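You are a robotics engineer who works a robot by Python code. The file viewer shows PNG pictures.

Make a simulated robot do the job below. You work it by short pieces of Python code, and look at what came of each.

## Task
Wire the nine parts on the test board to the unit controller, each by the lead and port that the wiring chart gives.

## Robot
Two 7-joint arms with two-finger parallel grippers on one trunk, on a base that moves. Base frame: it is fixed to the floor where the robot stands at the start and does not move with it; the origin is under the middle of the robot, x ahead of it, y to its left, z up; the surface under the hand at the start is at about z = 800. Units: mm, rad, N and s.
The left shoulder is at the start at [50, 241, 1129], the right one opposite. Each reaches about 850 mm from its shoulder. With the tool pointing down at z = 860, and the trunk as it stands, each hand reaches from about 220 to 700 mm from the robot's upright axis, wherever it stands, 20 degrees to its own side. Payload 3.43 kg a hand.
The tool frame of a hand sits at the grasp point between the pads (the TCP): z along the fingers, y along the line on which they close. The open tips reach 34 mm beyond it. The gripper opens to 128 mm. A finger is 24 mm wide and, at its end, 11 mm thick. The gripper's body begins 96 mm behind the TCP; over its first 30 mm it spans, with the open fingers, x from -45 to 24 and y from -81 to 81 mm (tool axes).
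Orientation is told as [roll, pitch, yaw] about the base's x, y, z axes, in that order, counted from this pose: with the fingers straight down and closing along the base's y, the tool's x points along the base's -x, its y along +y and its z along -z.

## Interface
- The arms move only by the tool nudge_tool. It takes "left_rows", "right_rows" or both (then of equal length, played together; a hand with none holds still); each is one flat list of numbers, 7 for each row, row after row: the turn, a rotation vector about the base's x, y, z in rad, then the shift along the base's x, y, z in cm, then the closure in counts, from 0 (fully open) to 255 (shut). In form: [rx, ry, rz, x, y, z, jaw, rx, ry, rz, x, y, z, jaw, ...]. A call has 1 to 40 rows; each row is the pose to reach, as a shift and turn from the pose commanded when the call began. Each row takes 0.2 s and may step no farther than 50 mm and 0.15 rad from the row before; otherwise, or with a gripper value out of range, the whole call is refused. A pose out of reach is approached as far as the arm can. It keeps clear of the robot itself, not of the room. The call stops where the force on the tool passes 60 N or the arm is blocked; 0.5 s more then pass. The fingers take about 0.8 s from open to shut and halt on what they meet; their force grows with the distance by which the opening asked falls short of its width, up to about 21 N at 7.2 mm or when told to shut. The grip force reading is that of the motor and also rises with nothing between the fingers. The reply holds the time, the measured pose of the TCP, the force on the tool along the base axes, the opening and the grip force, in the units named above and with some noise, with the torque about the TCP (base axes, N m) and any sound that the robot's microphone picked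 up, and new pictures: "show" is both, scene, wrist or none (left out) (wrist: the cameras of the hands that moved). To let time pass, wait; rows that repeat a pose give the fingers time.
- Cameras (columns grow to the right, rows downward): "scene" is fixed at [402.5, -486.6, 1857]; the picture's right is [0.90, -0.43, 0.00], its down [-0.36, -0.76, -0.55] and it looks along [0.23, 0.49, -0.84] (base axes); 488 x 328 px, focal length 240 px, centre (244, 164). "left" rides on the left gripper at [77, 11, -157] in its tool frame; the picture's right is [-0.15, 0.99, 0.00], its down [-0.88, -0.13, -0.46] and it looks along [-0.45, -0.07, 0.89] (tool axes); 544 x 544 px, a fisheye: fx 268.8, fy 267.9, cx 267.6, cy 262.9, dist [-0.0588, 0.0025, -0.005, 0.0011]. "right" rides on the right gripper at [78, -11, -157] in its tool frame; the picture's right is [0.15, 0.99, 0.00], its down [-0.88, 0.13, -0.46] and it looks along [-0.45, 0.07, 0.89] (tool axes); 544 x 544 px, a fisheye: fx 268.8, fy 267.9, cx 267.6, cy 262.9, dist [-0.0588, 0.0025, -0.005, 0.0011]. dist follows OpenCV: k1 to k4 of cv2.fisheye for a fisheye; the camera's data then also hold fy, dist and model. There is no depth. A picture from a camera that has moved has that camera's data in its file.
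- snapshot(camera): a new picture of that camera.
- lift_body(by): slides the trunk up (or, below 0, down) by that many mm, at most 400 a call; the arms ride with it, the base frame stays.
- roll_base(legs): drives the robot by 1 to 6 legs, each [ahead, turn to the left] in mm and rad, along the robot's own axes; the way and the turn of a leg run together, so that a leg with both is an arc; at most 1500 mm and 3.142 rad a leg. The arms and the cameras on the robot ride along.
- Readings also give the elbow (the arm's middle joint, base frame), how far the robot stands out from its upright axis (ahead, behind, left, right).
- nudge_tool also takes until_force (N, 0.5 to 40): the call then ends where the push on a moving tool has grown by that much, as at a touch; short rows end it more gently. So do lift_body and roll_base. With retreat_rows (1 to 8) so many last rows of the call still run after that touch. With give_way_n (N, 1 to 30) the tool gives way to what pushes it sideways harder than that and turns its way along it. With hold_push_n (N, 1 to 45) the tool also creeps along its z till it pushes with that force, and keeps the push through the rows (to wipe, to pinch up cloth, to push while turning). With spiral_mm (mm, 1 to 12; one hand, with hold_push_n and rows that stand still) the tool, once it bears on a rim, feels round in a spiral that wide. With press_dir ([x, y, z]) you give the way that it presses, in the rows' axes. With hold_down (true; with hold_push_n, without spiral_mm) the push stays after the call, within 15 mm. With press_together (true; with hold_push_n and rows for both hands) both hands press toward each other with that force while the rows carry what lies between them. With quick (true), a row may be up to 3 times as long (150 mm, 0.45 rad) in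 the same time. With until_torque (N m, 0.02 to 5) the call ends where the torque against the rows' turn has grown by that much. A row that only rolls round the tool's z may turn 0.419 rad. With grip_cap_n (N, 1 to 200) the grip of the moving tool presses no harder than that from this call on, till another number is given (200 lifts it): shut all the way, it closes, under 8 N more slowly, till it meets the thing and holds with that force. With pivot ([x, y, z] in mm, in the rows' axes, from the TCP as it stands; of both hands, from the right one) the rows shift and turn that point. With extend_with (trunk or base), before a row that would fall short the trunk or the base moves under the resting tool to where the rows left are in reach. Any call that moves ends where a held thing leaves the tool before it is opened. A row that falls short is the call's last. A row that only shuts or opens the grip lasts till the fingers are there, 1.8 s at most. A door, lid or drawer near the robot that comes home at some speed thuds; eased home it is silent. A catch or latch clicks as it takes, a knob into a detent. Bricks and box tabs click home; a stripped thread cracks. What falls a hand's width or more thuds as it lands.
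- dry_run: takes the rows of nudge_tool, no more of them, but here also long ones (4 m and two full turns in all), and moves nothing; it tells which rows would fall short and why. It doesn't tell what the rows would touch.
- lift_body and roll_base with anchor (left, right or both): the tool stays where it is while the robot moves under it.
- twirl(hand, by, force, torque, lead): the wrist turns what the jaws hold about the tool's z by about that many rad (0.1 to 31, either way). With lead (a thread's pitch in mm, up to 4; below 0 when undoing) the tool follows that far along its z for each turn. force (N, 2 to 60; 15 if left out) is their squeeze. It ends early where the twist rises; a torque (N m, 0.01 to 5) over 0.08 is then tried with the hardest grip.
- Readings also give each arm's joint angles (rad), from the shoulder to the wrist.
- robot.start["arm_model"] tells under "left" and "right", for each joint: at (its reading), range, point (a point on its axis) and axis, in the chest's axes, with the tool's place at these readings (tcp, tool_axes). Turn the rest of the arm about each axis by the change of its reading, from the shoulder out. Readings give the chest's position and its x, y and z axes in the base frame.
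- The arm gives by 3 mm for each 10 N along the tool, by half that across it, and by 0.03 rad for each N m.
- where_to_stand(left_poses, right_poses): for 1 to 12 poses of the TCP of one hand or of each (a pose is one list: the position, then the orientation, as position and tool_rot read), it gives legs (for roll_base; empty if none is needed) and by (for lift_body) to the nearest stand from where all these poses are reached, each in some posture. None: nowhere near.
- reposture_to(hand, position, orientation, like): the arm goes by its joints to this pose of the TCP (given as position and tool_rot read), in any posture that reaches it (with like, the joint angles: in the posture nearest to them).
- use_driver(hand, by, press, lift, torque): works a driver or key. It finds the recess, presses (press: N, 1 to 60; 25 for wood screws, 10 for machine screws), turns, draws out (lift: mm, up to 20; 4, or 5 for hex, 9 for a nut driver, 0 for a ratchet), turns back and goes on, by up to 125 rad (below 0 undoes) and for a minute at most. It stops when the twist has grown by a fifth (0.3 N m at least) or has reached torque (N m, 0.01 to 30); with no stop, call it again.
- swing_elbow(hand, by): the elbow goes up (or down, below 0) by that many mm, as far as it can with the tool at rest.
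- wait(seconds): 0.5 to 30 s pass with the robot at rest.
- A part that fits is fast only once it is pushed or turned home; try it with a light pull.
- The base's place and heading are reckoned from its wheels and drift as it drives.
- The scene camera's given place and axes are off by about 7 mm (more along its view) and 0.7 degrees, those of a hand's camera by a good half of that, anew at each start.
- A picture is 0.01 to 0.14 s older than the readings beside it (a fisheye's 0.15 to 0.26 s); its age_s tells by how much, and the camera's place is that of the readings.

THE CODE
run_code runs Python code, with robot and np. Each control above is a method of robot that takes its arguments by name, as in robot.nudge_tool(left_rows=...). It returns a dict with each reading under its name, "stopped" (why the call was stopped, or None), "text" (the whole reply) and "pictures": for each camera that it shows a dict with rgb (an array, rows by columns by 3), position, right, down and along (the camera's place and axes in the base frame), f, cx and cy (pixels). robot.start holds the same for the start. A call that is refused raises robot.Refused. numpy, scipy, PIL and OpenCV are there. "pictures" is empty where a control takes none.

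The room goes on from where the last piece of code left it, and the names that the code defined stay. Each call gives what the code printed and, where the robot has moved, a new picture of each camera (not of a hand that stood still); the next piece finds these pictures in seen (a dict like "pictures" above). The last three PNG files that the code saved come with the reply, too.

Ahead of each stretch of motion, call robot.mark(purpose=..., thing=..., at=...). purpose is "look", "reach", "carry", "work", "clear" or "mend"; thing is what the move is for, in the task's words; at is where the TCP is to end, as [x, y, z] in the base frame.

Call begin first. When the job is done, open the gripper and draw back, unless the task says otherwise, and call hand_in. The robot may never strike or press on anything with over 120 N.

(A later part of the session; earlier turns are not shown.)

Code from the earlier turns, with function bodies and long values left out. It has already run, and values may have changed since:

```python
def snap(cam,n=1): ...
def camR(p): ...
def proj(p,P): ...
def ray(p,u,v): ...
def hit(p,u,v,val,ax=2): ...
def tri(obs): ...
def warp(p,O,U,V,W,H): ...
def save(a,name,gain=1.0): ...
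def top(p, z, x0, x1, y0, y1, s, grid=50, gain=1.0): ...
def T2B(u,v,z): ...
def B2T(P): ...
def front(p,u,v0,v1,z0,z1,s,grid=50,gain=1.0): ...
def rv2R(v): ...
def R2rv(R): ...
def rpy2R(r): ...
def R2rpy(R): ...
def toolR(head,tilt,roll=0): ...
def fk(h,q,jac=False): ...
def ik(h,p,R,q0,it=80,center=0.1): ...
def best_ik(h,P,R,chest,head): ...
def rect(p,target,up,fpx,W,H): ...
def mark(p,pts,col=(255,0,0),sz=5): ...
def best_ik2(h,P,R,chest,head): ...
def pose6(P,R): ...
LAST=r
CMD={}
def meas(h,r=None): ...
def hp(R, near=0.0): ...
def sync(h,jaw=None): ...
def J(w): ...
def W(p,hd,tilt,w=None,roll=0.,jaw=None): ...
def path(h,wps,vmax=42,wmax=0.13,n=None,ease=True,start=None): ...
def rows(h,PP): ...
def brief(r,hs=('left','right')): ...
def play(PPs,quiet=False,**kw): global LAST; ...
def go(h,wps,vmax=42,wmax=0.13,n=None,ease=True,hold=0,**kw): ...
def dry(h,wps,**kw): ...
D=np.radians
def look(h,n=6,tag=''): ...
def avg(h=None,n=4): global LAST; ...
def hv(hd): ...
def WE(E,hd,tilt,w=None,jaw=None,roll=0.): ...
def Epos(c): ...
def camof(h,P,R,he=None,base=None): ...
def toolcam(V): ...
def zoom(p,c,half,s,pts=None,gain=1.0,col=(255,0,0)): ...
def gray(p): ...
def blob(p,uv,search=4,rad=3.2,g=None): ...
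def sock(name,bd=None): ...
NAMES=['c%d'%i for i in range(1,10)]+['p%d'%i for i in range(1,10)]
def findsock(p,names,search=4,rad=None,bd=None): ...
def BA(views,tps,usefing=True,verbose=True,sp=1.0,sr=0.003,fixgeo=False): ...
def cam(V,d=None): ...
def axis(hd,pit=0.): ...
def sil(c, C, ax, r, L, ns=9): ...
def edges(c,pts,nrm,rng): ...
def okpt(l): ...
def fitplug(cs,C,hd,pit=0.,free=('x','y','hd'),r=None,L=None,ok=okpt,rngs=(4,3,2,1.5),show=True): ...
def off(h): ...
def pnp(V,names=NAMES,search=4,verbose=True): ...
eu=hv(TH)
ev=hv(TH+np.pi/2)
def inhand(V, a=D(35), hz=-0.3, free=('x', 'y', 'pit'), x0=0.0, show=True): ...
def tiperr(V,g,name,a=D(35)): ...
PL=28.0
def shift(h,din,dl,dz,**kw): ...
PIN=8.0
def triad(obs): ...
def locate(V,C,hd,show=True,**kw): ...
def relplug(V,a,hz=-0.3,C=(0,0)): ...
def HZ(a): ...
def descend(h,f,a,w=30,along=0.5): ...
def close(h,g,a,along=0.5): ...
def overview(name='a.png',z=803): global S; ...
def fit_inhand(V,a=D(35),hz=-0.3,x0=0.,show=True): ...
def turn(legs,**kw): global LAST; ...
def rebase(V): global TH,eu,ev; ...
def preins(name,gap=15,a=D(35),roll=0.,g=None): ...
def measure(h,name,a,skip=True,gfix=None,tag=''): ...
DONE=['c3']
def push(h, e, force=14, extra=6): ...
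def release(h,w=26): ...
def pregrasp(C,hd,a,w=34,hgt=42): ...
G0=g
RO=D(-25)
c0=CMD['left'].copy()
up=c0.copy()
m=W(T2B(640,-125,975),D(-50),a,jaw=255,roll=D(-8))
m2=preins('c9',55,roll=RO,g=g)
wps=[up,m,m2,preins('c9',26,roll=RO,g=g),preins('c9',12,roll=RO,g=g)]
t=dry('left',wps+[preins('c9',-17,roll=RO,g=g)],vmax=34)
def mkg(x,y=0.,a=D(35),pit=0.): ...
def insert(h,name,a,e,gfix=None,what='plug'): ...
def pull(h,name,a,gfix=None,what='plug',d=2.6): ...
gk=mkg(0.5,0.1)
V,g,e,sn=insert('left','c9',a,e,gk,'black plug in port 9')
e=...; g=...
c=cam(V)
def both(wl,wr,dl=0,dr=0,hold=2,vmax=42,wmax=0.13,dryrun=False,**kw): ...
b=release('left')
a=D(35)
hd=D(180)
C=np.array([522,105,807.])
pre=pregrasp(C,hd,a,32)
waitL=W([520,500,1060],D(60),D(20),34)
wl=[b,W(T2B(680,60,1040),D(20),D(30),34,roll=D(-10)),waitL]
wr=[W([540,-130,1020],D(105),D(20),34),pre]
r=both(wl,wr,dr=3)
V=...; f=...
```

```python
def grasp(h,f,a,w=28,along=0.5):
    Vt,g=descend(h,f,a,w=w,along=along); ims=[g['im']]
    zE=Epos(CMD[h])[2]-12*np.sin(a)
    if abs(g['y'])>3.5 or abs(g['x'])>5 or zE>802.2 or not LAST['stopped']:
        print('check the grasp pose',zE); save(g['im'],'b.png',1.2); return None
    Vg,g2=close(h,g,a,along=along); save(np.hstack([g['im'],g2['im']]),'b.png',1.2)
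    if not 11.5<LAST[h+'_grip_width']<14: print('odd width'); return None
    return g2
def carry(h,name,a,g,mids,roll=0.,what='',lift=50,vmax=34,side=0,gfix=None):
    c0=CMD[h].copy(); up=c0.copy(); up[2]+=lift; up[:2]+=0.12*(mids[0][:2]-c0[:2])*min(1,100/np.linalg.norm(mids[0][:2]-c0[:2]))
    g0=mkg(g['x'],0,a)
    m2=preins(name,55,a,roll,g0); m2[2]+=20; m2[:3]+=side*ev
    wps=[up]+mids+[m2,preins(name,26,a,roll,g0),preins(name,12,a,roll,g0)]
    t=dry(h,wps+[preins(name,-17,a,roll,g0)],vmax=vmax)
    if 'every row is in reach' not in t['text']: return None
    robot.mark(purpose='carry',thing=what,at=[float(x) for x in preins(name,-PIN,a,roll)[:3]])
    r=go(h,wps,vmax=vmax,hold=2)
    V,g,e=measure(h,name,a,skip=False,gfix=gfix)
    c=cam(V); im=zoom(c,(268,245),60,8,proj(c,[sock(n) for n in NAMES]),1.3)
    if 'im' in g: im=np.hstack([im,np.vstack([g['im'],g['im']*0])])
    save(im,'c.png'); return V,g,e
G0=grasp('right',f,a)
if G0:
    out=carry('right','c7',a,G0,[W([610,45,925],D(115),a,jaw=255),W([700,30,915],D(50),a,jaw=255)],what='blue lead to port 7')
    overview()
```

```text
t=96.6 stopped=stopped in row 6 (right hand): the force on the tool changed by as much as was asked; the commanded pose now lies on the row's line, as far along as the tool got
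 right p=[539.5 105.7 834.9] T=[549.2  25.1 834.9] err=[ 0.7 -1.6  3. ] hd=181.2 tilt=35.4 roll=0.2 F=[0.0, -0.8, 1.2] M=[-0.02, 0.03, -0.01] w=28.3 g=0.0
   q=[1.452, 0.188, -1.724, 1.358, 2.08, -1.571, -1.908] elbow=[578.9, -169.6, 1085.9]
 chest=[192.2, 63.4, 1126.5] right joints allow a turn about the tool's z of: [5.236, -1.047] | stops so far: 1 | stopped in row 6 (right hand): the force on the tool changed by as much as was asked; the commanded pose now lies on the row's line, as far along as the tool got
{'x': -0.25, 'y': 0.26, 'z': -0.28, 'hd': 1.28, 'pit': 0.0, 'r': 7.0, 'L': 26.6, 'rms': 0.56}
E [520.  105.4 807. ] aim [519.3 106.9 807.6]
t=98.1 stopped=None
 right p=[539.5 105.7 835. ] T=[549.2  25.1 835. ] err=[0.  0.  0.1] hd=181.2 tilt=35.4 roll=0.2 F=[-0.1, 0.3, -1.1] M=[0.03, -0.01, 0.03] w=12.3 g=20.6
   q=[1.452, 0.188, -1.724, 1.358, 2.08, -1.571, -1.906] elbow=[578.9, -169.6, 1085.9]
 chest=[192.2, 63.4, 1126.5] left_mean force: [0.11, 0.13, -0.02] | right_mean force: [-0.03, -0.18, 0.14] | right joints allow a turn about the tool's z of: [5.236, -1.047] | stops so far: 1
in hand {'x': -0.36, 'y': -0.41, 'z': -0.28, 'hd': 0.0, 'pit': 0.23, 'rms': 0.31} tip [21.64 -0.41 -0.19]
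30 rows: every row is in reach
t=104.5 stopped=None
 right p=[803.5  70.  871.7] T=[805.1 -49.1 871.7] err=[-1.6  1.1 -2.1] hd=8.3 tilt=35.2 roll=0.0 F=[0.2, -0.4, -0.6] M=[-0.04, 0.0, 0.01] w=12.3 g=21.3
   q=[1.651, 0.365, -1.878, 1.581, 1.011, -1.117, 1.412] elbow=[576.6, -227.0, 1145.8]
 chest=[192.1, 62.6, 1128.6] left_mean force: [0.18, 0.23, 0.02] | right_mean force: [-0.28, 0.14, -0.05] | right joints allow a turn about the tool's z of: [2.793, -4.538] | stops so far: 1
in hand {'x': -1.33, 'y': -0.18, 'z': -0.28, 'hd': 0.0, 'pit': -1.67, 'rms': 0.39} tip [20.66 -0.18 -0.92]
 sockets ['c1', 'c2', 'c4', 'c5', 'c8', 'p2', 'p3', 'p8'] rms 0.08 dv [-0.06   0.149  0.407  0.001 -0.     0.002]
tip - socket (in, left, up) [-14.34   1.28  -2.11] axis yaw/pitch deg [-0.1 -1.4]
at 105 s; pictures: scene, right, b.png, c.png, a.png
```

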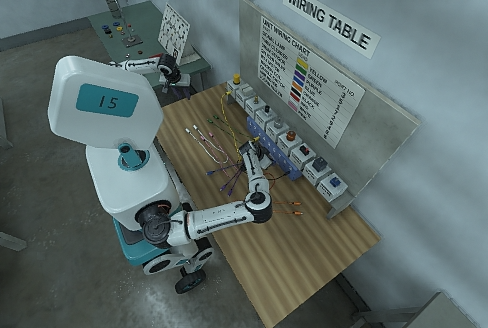

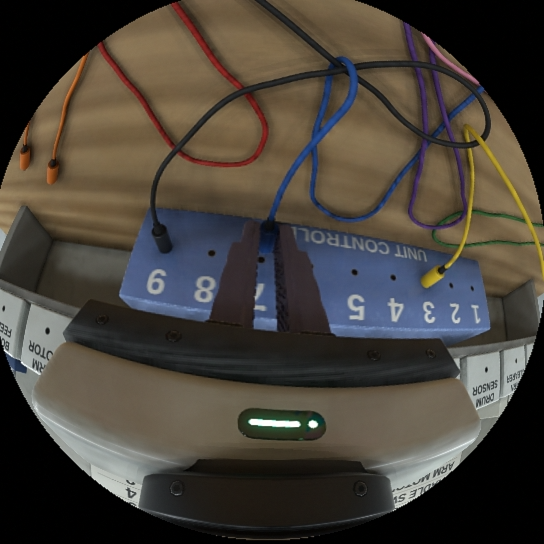

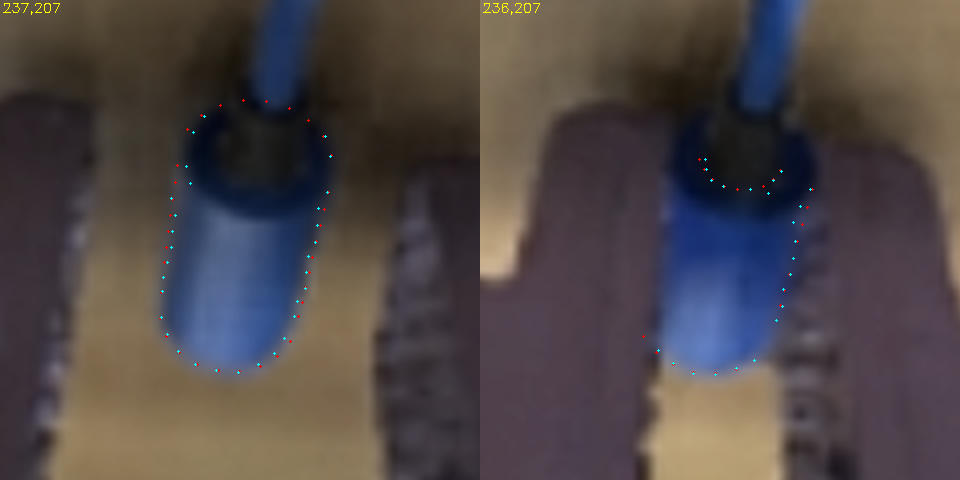

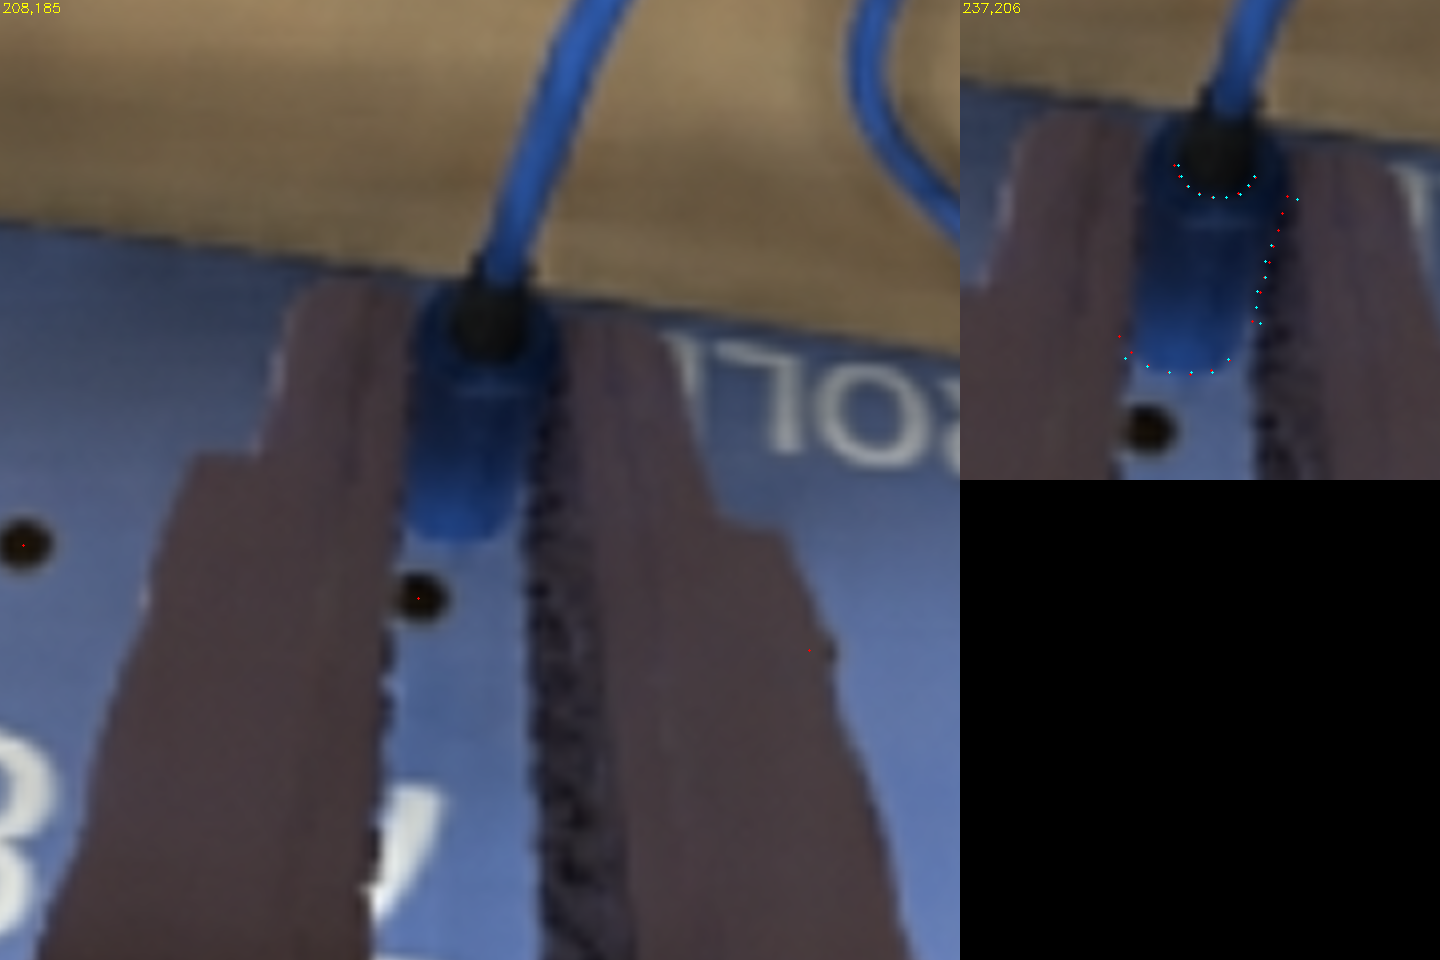

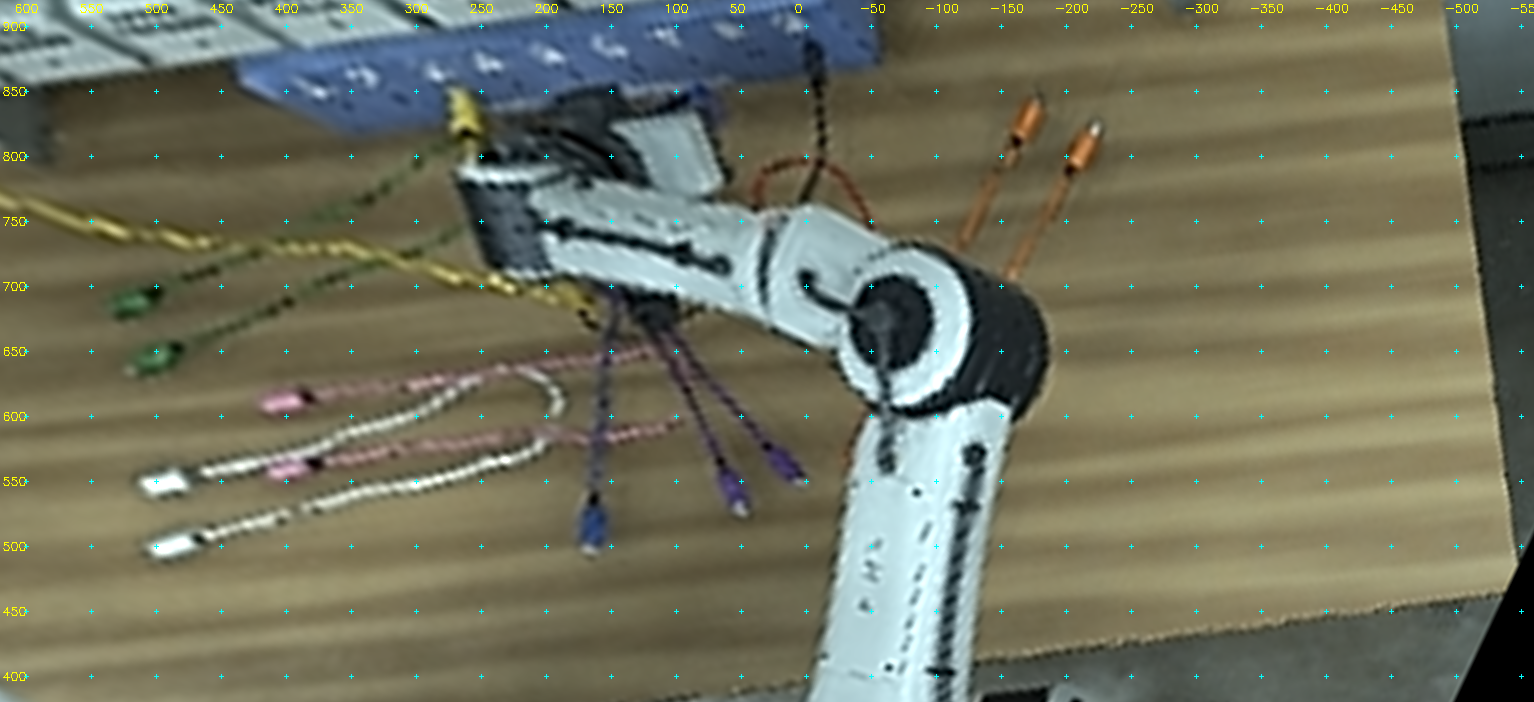

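```python
V,g,e=out
def finish(h,name,a,e,what,gfix=None):
    V,g,e,sn=insert(h,name,a,e,gfix,what)
    if sn and e[0]>6.5:
        V,g,e=pull(h,name,a,gfix,what)
        if e[0]>6.5: DONE.append(name); print('DONE',DONE)
    c=cam(V); save(zoom(c,(268,245),40,10,proj(c,[sock(n) for n in NAMES]),1.4),'c.png')
    return V,g,e
V,g,e=finish('right','c7',a,e,'blue plug in port 7')
```

```text
in hand {'x': -1.61, 'y': 0.25, 'z': -0.28, 'hd': 0.0, 'pit': -2.37, 'rms': 0.56} tip [20.37  0.25 -1.19]
 sockets ['c1', 'c2', 'c4', 'c5', 'c6', 'c8', 'p2', 'p3', 'p8'] rms 0.10 dv [-1.137  0.968  0.144  0.001  0.001 -0.001]
tip - socket (in, left, up) [-3.37  0.54  1.11] axis yaw/pitch deg [-0.2 -2.2]
t=109.9 stopped=stopped in row 13 (right hand): the force on the tool changed by as much as was asked; the commanded pose now lies on the row's line, as far along as the tool got
 right p=[825.5  73.3 872.8] T=[827.3 -49.  872.8] err=[-10.6   1.5  -2.2] hd=8.1 tilt=34.8 roll=-0.2 F=[-2.5, -1.6, 1.7] M=[-0.03, 0.09, -0.02] w=12.3 g=21.3
   q=[1.634, 0.333, -1.855, 1.468, 1.049, -1.098, 1.325] elbow=[577.8, -216.7, 1142.8]
 chest=[192.0, 62.5, 1128.6] right joints allow a turn about the tool's z of: [2.793, -4.538] | heard: snap | stops so far: 1 | stopped in row 13 (right hand): the force on the tool changed by as much as was asked; the commanded pose now lies on the row's line, as far along as the tool got
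in hand {'x': -0.94, 'y': 0.02, 'z': -0.28, 'hd': 0.0, 'pit': 0.29, 'rms': 0.88} tip [21.06  0.02 -0.17]
 sockets ['c1', 'c2', 'c4', 'c5', 'c6', 'c8', 'p3', 'p8'] rms 0.05 dv [ 0.392 -0.744  0.774  0.001  0.001 -0.001]
tip - socket (in, left, up) [ 8.34  0.21 -0.29] axis yaw/pitch deg [-0.4 -0. ]
pull: force along pin 1.3 N, side -0.1, up -2.2 []
in hand {'x': -0.53, 'y': -0.18, 'z': -0.28, 'hd': 0.0, 'pit': 0.92, 'rms': 0.14} tip [21.47 -0.18  0.07]
 sockets ['c1', 'c2', 'c4', 'c5', 'c6', 'c8', 'p3', 'p8'] rms 0.08 dv [ 0.313 -0.793  0.784  0.001  0.001 -0.001]
tip - socket (in, left, up) [8.72 0.03 0.23] axis yaw/pitch deg [0.  1.3]
DONE ['c3', 'p1', 'c9', 'c7']
at 111 s; pictures: scene, right, c.png
```

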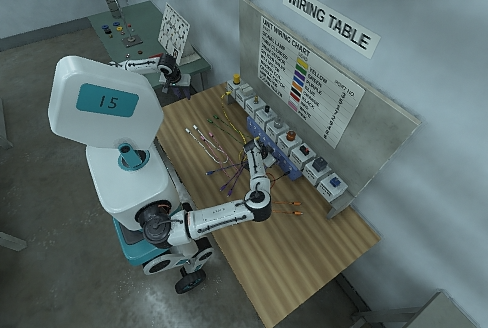

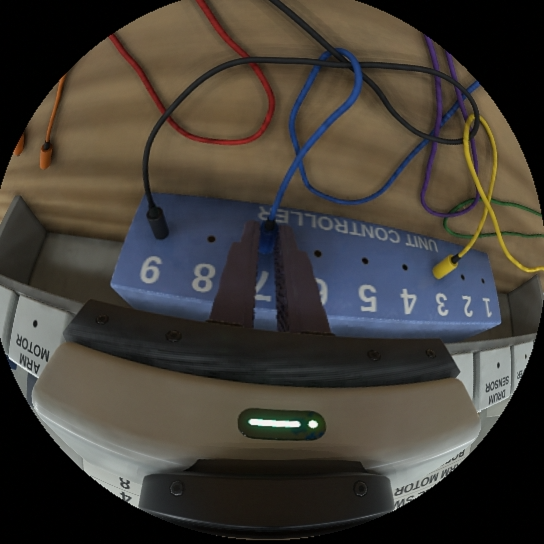

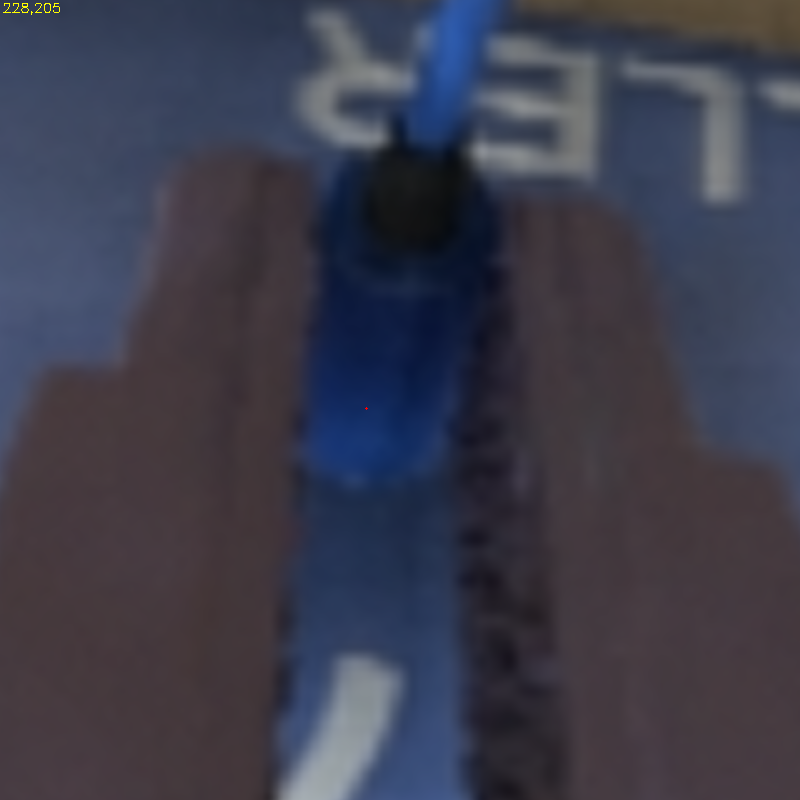

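```python
def pull(h,name,a,gfix=None,what='plug',d=3.2):
    p,_=meas(h); c=CMD[h].copy(); c[:3]=p-d*eu
    robot.mark(purpose='work',thing='light pull on the '+what,at=[float(x) for x in c[:3]])
    r=go(h,[c],n=2,ease=False,hold=3,quiet=True)
    F=np.array(r[h+'_mean force']); print('pull: force along pin %.1f N, side %.1f, up %.1f'%(F@eu,F@ev,F[2]),[l for l in r['text'].split('\n') if 'heard' in l])
    return measure(h,name,a,gfix=gfix)
b=release('right')
hd=D(96); C=np.array([607,412,807.]); pre=pregrasp(C,hd,a,32)
parkR=W(T2B(520,-380,1070),D(25),D(20),34)
wr=[b,W(T2B(690,-130,1010),D(12),D(30),34),parkR]
wl=[W([580,400,960],D(85),D(30),32),pre]
robot.mark(purpose='reach',thing='pink lead, first plug',at=[float(x) for x in WE(C,hd,a,30)[:3]])
r=both(wl,wr,dl=5)
if r:
    V=look('left',6,'pA pre'); f=locate(V,C,hd); save(f['im'],'b.png',1.0)
    save(top(cam(V),805,440,800,180,600,3,gain=1.1),'c.png'); overview()
```

```text
opened 26.4 [-0.5, 0.4, -0.7]
15 rows every row is in reach
t=115.2 stopped=None
 left p=[609.5 378.5 876.7] T=[658.6 284.6 876.7] err=[-1.  -0.2 -0.2] hd=95.9 tilt=35.2 roll=-0.1 F=[1.0, 0.3, -0.1] M=[-0.02, 0.03, 0.0] w=31.7 g=0.1
   q=[1.761, 0.51, -2.011, 1.754, 1.442, -1.772, 2.756] elbow=[468.1, 479.3, 1175.0]
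 right p=[ 572.3 -298.1 1073.7] T=[ 522.2 -379.1 1073.7] err=[2.  1.2 3.7] hd=24.9 tilt=20.3 roll=0.2 F=[0.7, -0.6, 0.4] M=[0.0, 0.0, 0.0] w=34.0 g=0.1
   q=[2.131, 1.686, -1.457, 2.157, 1.838, -1.81, 0.23] elbow=[302.5, -477.9, 1123.3]
 chest=[191.9, 63.2, 1130.0] left_mean force: [-0.22, 0.09, -0.48] | right_mean force: [-0.32, -0.37, -0.03] | left joints allow a turn about the tool's z of: [5.76, -0.175] | right joints allow a turn about the tool's z of: [2.793, -3.142] | stops so far: 1
{'x': 605.9, 'y': 411.04, 'z': 807.0, 'hd': 100.53, 'pit': 0.0, 'r': 7.0, 'L': 26.6, 'rms': 0.48}
at 115 s; pictures: scene, right, left, b.png, c.png, a.png
```

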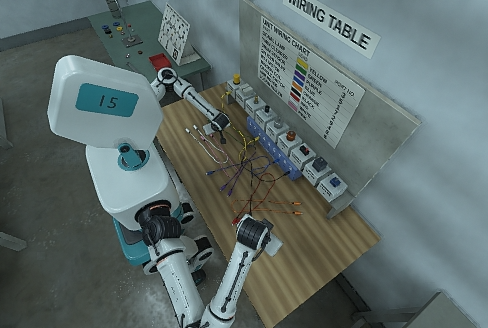

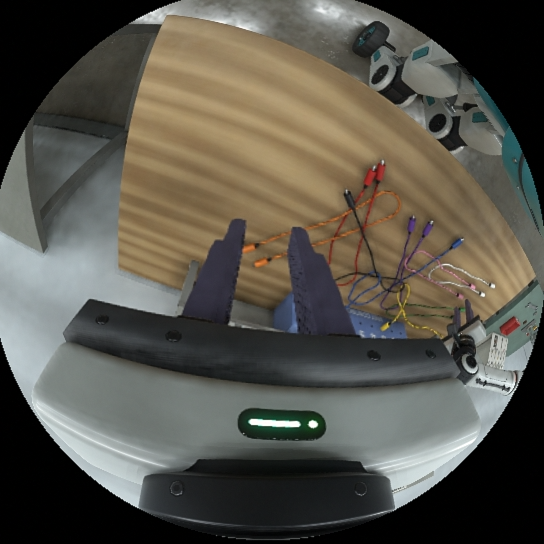

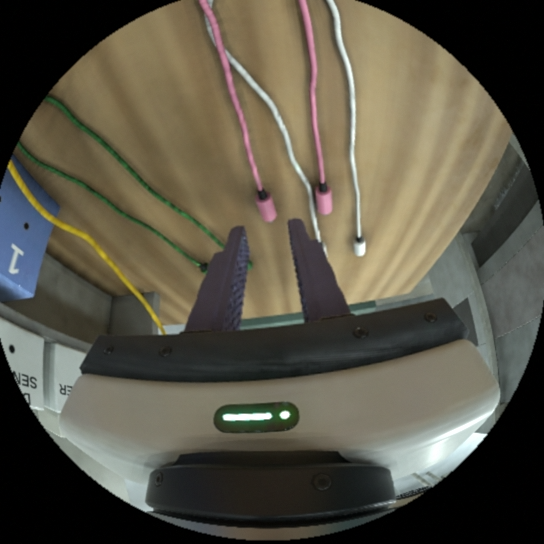

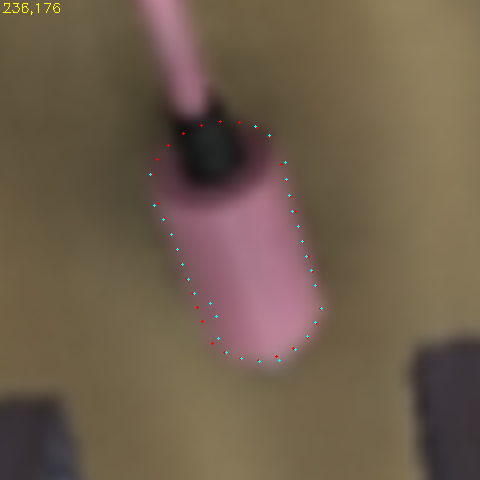

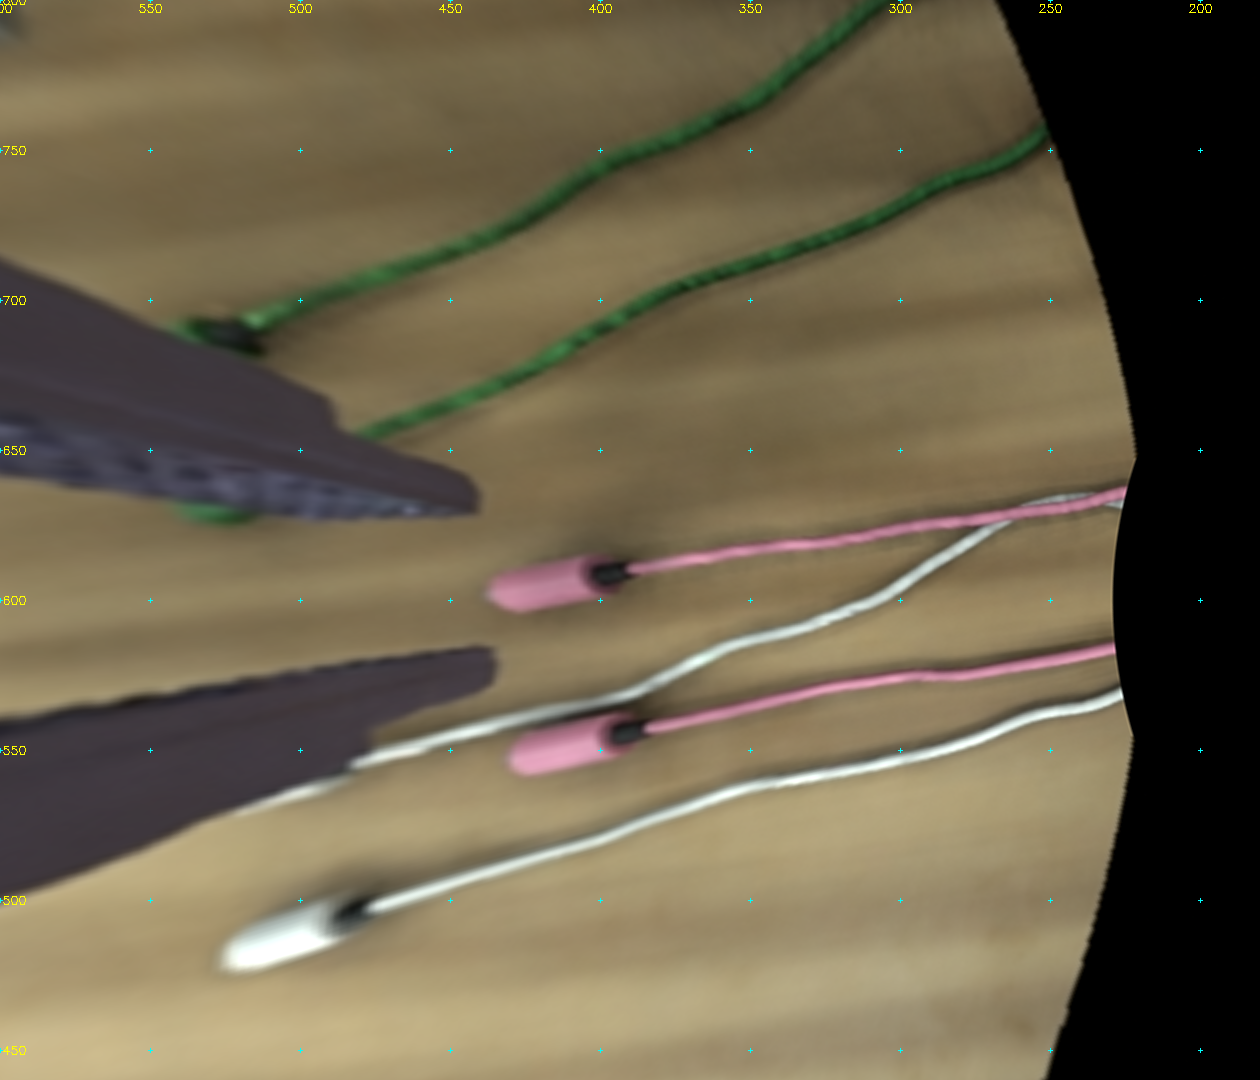

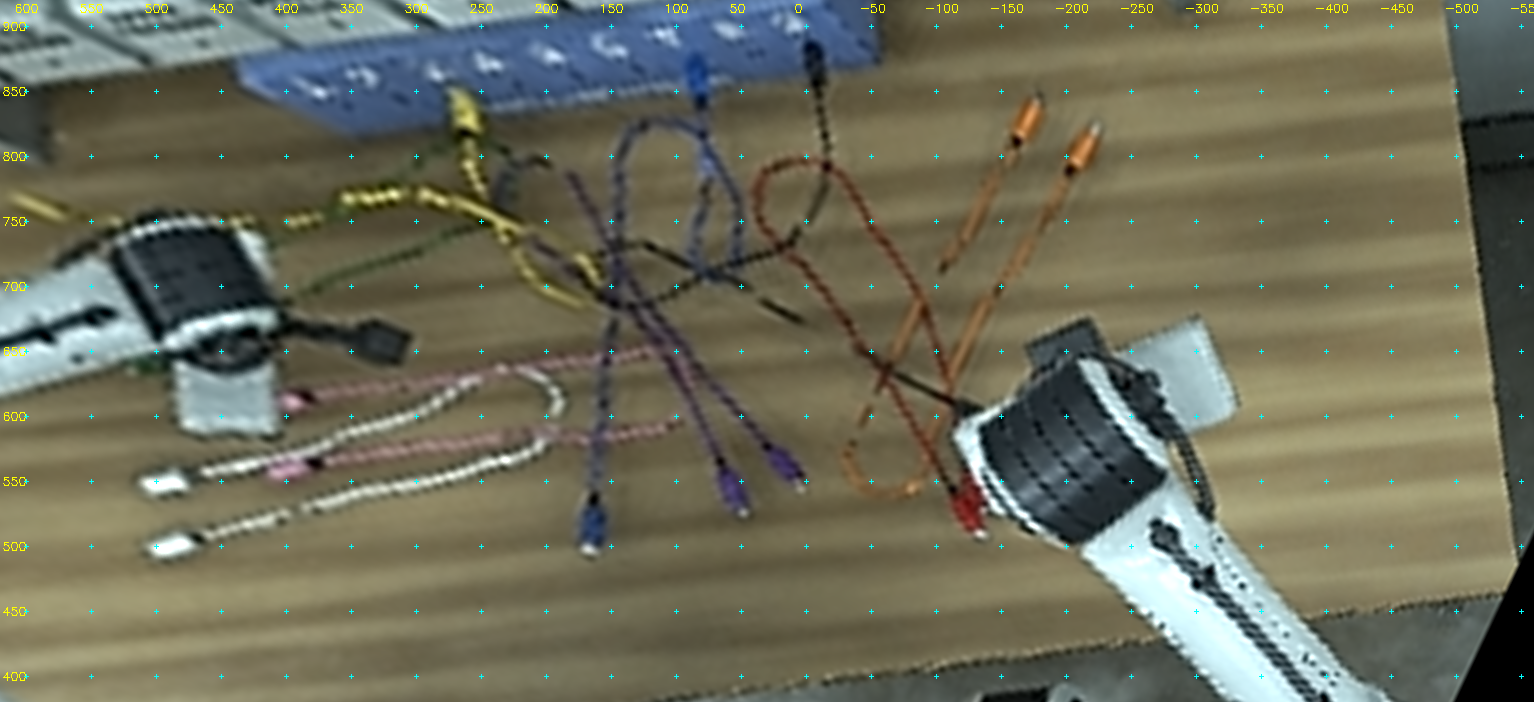

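```python
t=dry('left',[WE([606,411,807],f['hd'],a,28)])
G0=grasp('left',f,a)
if G0:
    out=carry('left','c6',a,G0,[W([615,290,945],D(70),a,jaw=255),W([690,160,935],D(30),a,jaw=255)],what='pink lead to port 6')
    overview()
```

```text
4 rows: every row is in reach
t=118.7 stopped=stopped in row 8 (left hand): the force on the tool changed by as much as was asked; the commanded pose now lies on the row's line, as far along as the tool got
 left p=[610.2 391.9 835.4] T=[661.2 297.8 835.4] err=[ 0.8 -0.5  3.5] hd=100.7 tilt=35.4 roll=-0.1 F=[-0.5, 0.8, -0.2] M=[0.01, 0.04, -0.05] w=27.8 g=0.2
   q=[1.7, 0.503, -2.061, 1.677, 1.426, -1.712, 2.796] elbow=[469.6, 473.9, 1155.6]
 chest=[192.6, 63.3, 1127.1] left joints allow a turn about the tool's z of: [5.76, -0.175] | stops so far: 1 | stopped in row 8 (left hand): the force on the tool changed by as much as was asked; the commanded pose now lies on the row's line, as far along as the tool got
{'x': -1.2, 'y': 0.81, 'z': -0.28, 'hd': -0.85, 'pit': 0.0, 'r': 7.0, 'L': 26.6, 'rms': 0.2}
E [606.6 411.1 807.5] aim [605.8 411.5 807.6]
t=120.2 stopped=None
 left p=[610.2 391.9 835.4] T=[661.2 297.8 835.4] err=[0. 0. 0.] hd=100.7 tilt=35.2 roll=-0.1 F=[0.5, -0.3, 0.0] M=[0.01, 0.01, 0.02] w=12.7 g=21.0
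   q=[1.7, 0.503, -2.061, 1.677, 1.426, -1.71, 2.796] elbow=[469.6, 473.9, 1155.6]
 chest=[192.6, 63.3, 1127.1] left_mean force: [0.1, 0.14, 0.04] | right_mean force: [0.07, -0.11, -0.06] | left joints allow a turn about the tool's z of: [5.76, -0.175] | stops so far: 1
in hand {'x': -1.88, 'y': 0.26, 'z': -0.28, 'hd': 0.0, 'pit': 0.1, 'rms': 0.38} tip [20.12  0.26 -0.25]
19 rows: every row is in reach
t=124.5 stopped=None
 left p=[800.9 112.5 872.8] T=[808.7  -6.6 872.8] err=[ 0.7 -0.2 -1. ] hd=8.5 tilt=35.0 roll=-0.2 F=[-0.2, 0.2, -0.4] M=[-0.03, 0.02, -0.01] w=12.7 g=21.4
   q=[1.695, 0.033, -1.943, 1.321, 1.143, -1.124, 1.503] elbow=[520.7, 339.7, 1154.8]
 chest=[193.5, 61.9, 1125.3] left_mean force: [0.22, -0.25, -0.15] | right_mean force: [-0.17, 0.03, -0.37] | left joints allow a turn about the tool's z of: [4.538, -2.269] | stops so far: 1
in hand {'x': -1.9, 'y': 0.25, 'z': -0.28, 'hd': 0.0, 'pit': 0.81, 'rms': 0.29} tip [20.1   0.25  0.03]
 sockets ['c1', 'c2', 'c4', 'c5', 'c6', 'c8', 'p3', 'p8', 'p9'] rms 0.07 dv [-0.485  0.843 -0.742  0.004  0.002 -0.002]
tip - socket (in, left, up) [-11.7    0.86  -1.44] axis yaw/pitch deg [-0.   0.7]
at 125 s; pictures: scene, left, b.png, c.png, a.png
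```

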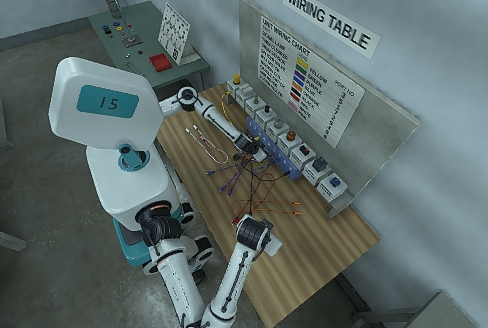

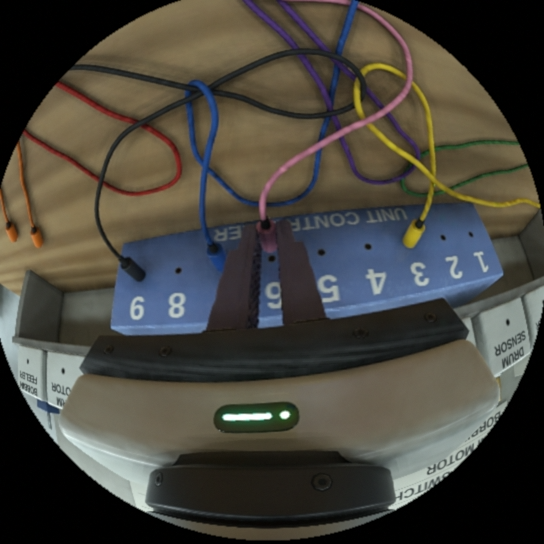

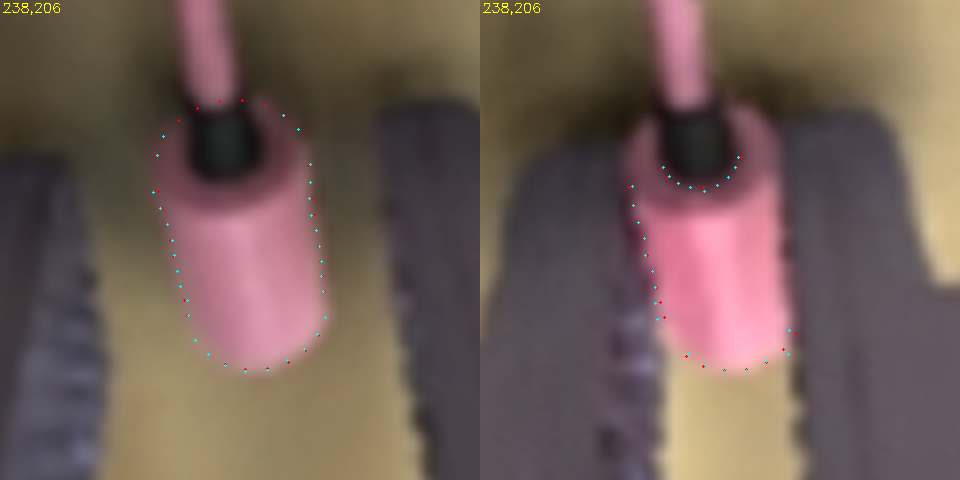

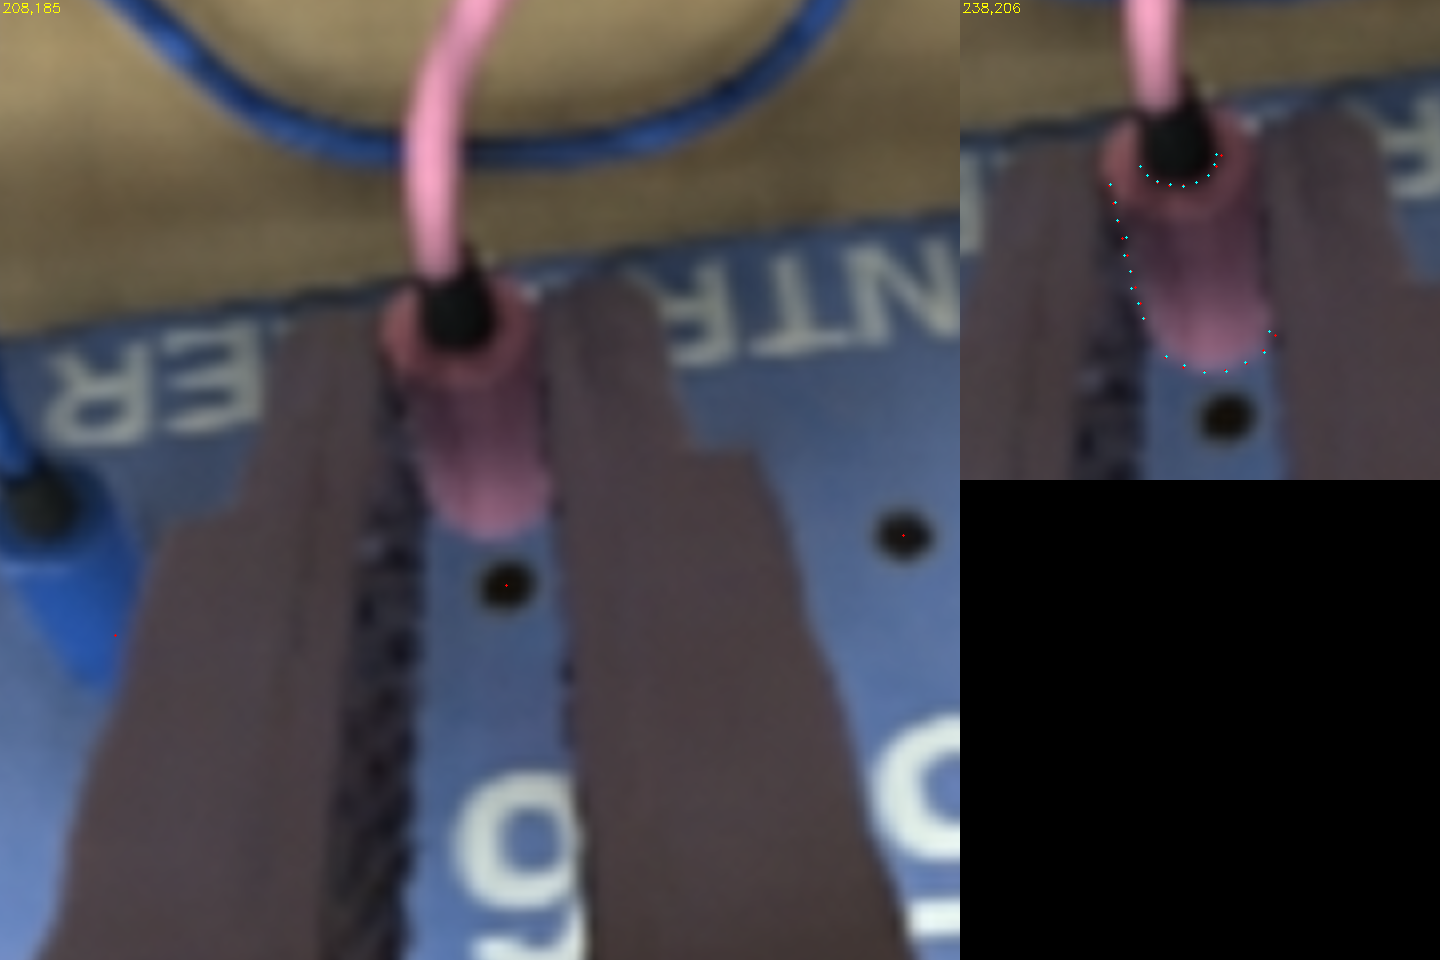

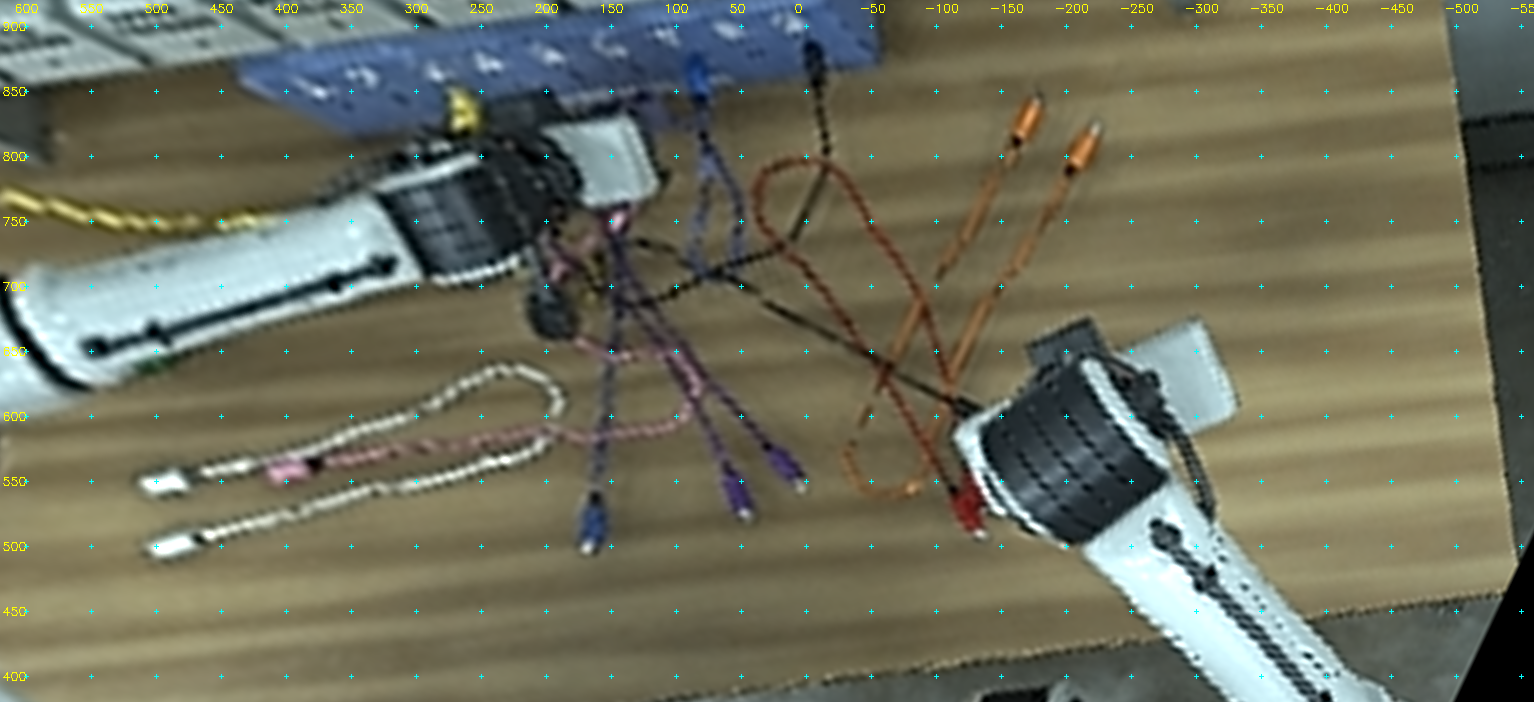

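```python
V,g,e=out
V,g,e=finish('left','c6',a,e,'pink plug in port 6')
```

```text
in hand {'x': -2.26, 'y': 0.27, 'z': -0.28, 'hd': 0.0, 'pit': 0.35, 'rms': 0.27} tip [19.74  0.27 -0.15]
 sockets ['c1', 'c2', 'c4', 'c5', 'c8', 'p3', 'p8', 'p9'] rms 0.09 dv [-0.747  0.348 -1.037  0.003  0.    -0.002]
tip - socket (in, left, up) [-3.44 -0.82  0.24] axis yaw/pitch deg [-0.   0.4]
t=129.2 stopped=stopped in row 13 (left hand): the force on the tool changed by as much as was asked; the commanded pose now lies on the row's line, as far along as the tool got
 left p=[820.2 115.5 874.3] T=[828.3  -6.5 874.3] err=[-8.1 -1.1 -0.7] hd=8.9 tilt=34.5 roll=-0.1 F=[-4.7, 1.9, 0.6] M=[0.08, 0.02, 0.03] w=12.7 g=20.8
   q=[1.669, 0.007, -1.92, 1.204, 1.173, -1.115, 1.412] elbow=[518.2, 332.1, 1150.8]
 chest=[193.2, 62.0, 1125.3] left joints allow a turn about the tool's z of: [4.363, -2.269] | heard: snap | stops so far: 1 | stopped in row 13 (left hand): the force on the tool changed by as much as was asked; the commanded pose now lies on the row's line, as far along as the tool got
in hand {'x': -2.16, 'y': 0.2, 'z': -0.28, 'hd': 0.0, 'pit': 0.46, 'rms': 0.35} tip [19.84  0.2  -0.1 ]
 sockets ['c1', 'c2', 'c4', 'c5', 'c8', 'p3', 'p8', 'p9'] rms 0.07 dv [ 0.253 -0.399 -0.054  0.004  0.001 -0.001]
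tip - socket (in, left, up) [ 7.87 -0.08  0.29] axis yaw/pitch deg [ 0.4 -0.1]
pull: force along pin 3.5 N, side 1.6, up -0.5 []
in hand {'x': -2.14, 'y': 0.25, 'z': -0.28, 'hd': 0.0, 'pit': 0.3, 'rms': 0.26} tip [19.86  0.25 -0.17]
 sockets ['c1', 'c2', 'c4', 'c5', 'c8', 'p3', 'p8', 'p9'] rms 0.09 dv [ 0.329 -0.387 -0.074  0.     0.001 -0.003]
tip - socket (in, left, up) [ 7.96 -0.03  0.27] axis yaw/pitch deg [0.  0.4]
DONE ['c3', 'p1', 'c9', 'c7', 'c6']
at 130 s; pictures: scene, left, c.png
```

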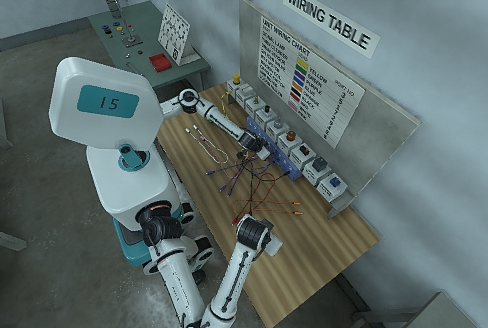

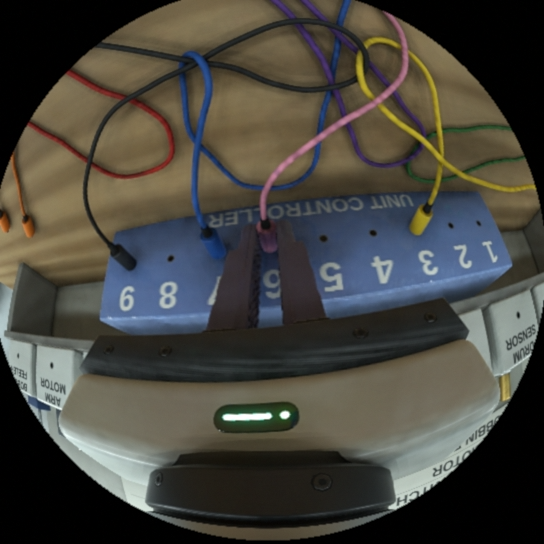

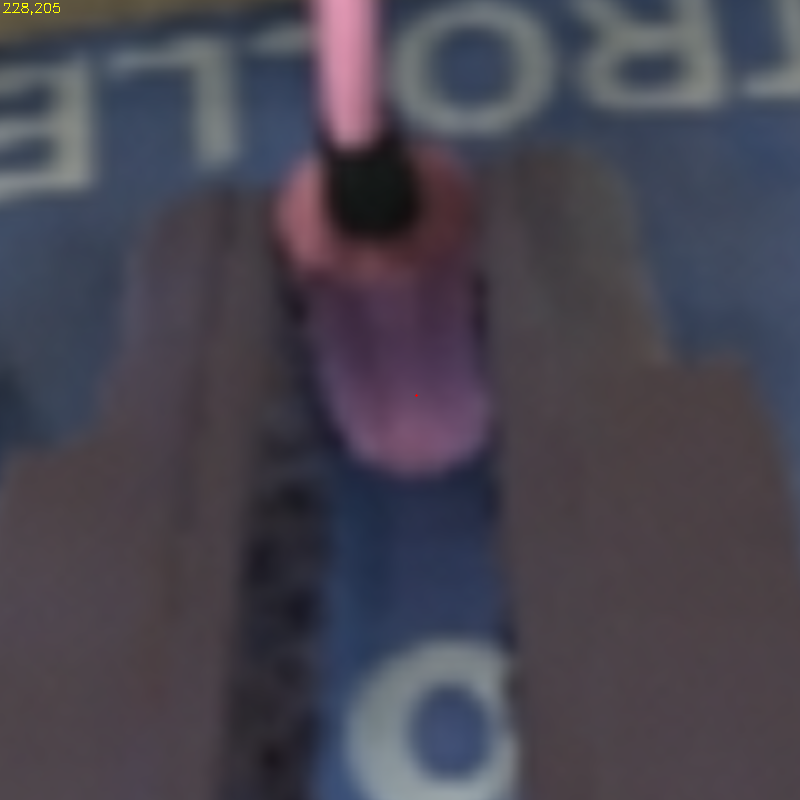

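```python
def reach(h,C,hd,a,mids,what,b=None,w=32,ov=False):
    C=np.array([C[0],C[1],807.]); pre=pregrasp(C,hd,a,w)
    wps=([b] if b is not None else [])+mids+[pre]
    t=dry(h,wps+[WE(C,hd,a,w)])
    if 'every row is in reach' not in t['text']: return None
    robot.mark(purpose='reach',thing=what,at=[float(x) for x in WE(C,hd,a,30)[:3]])
    r=go(h,wps,hold=2)
    return see(h,C,hd)
def see(h,C,hd):
    global V
    V=look(h,6,'pre'); f=locate(V,C,hd); save(f['im'],'b.png',1.1)
    save(top(cam(V),805,C[0]-130,C[0]+130,C[1]-150,C[1]+150,3.5,gain=1.15),'c.png'); overview(); return f
b=release('left')
f=reach('left',[539,504],D(101),a,[W([680,230,990],D(45),D(33),32),W([570,410,950],D(90),a,32)],'white lead, first plug',b)
```

```text
opened 26.0 [0.0, 0.1, -0.3]
18 rows: every row is in reach
t=135.0 stopped=None
 left p=[547.7 470.3 874.5] T=[611.  384.5 874.5] err=[ 2.3 -0.8 -2.4] hd=100.9 tilt=35.0 roll=-0.2 F=[0.6, 0.5, 0.1] M=[-0.02, -0.02, 0.03] w=31.8 g=0.0
   q=[1.902, 0.829, -2.171, 1.991, 1.396, -1.726, 2.751] elbow=[396.5, 551.1, 1186.3]
 chest=[192.8, 62.6, 1123.5] left_mean force: [-0.07, 0.15, -0.29] | right_mean force: [-0.31, 0.14, 0.47] | left joints allow a turn about the tool's z of: [5.76, -0.175] | stops so far: 1
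{'x': 541.22, 'y': 508.94, 'z': 807.0, 'hd': 104.82, 'pit': 0.0, 'r': 7.0, 'L': 26.6, 'rms': 0.59}
at 135 s; pictures: scene, left, b.png, c.png, a.png
```

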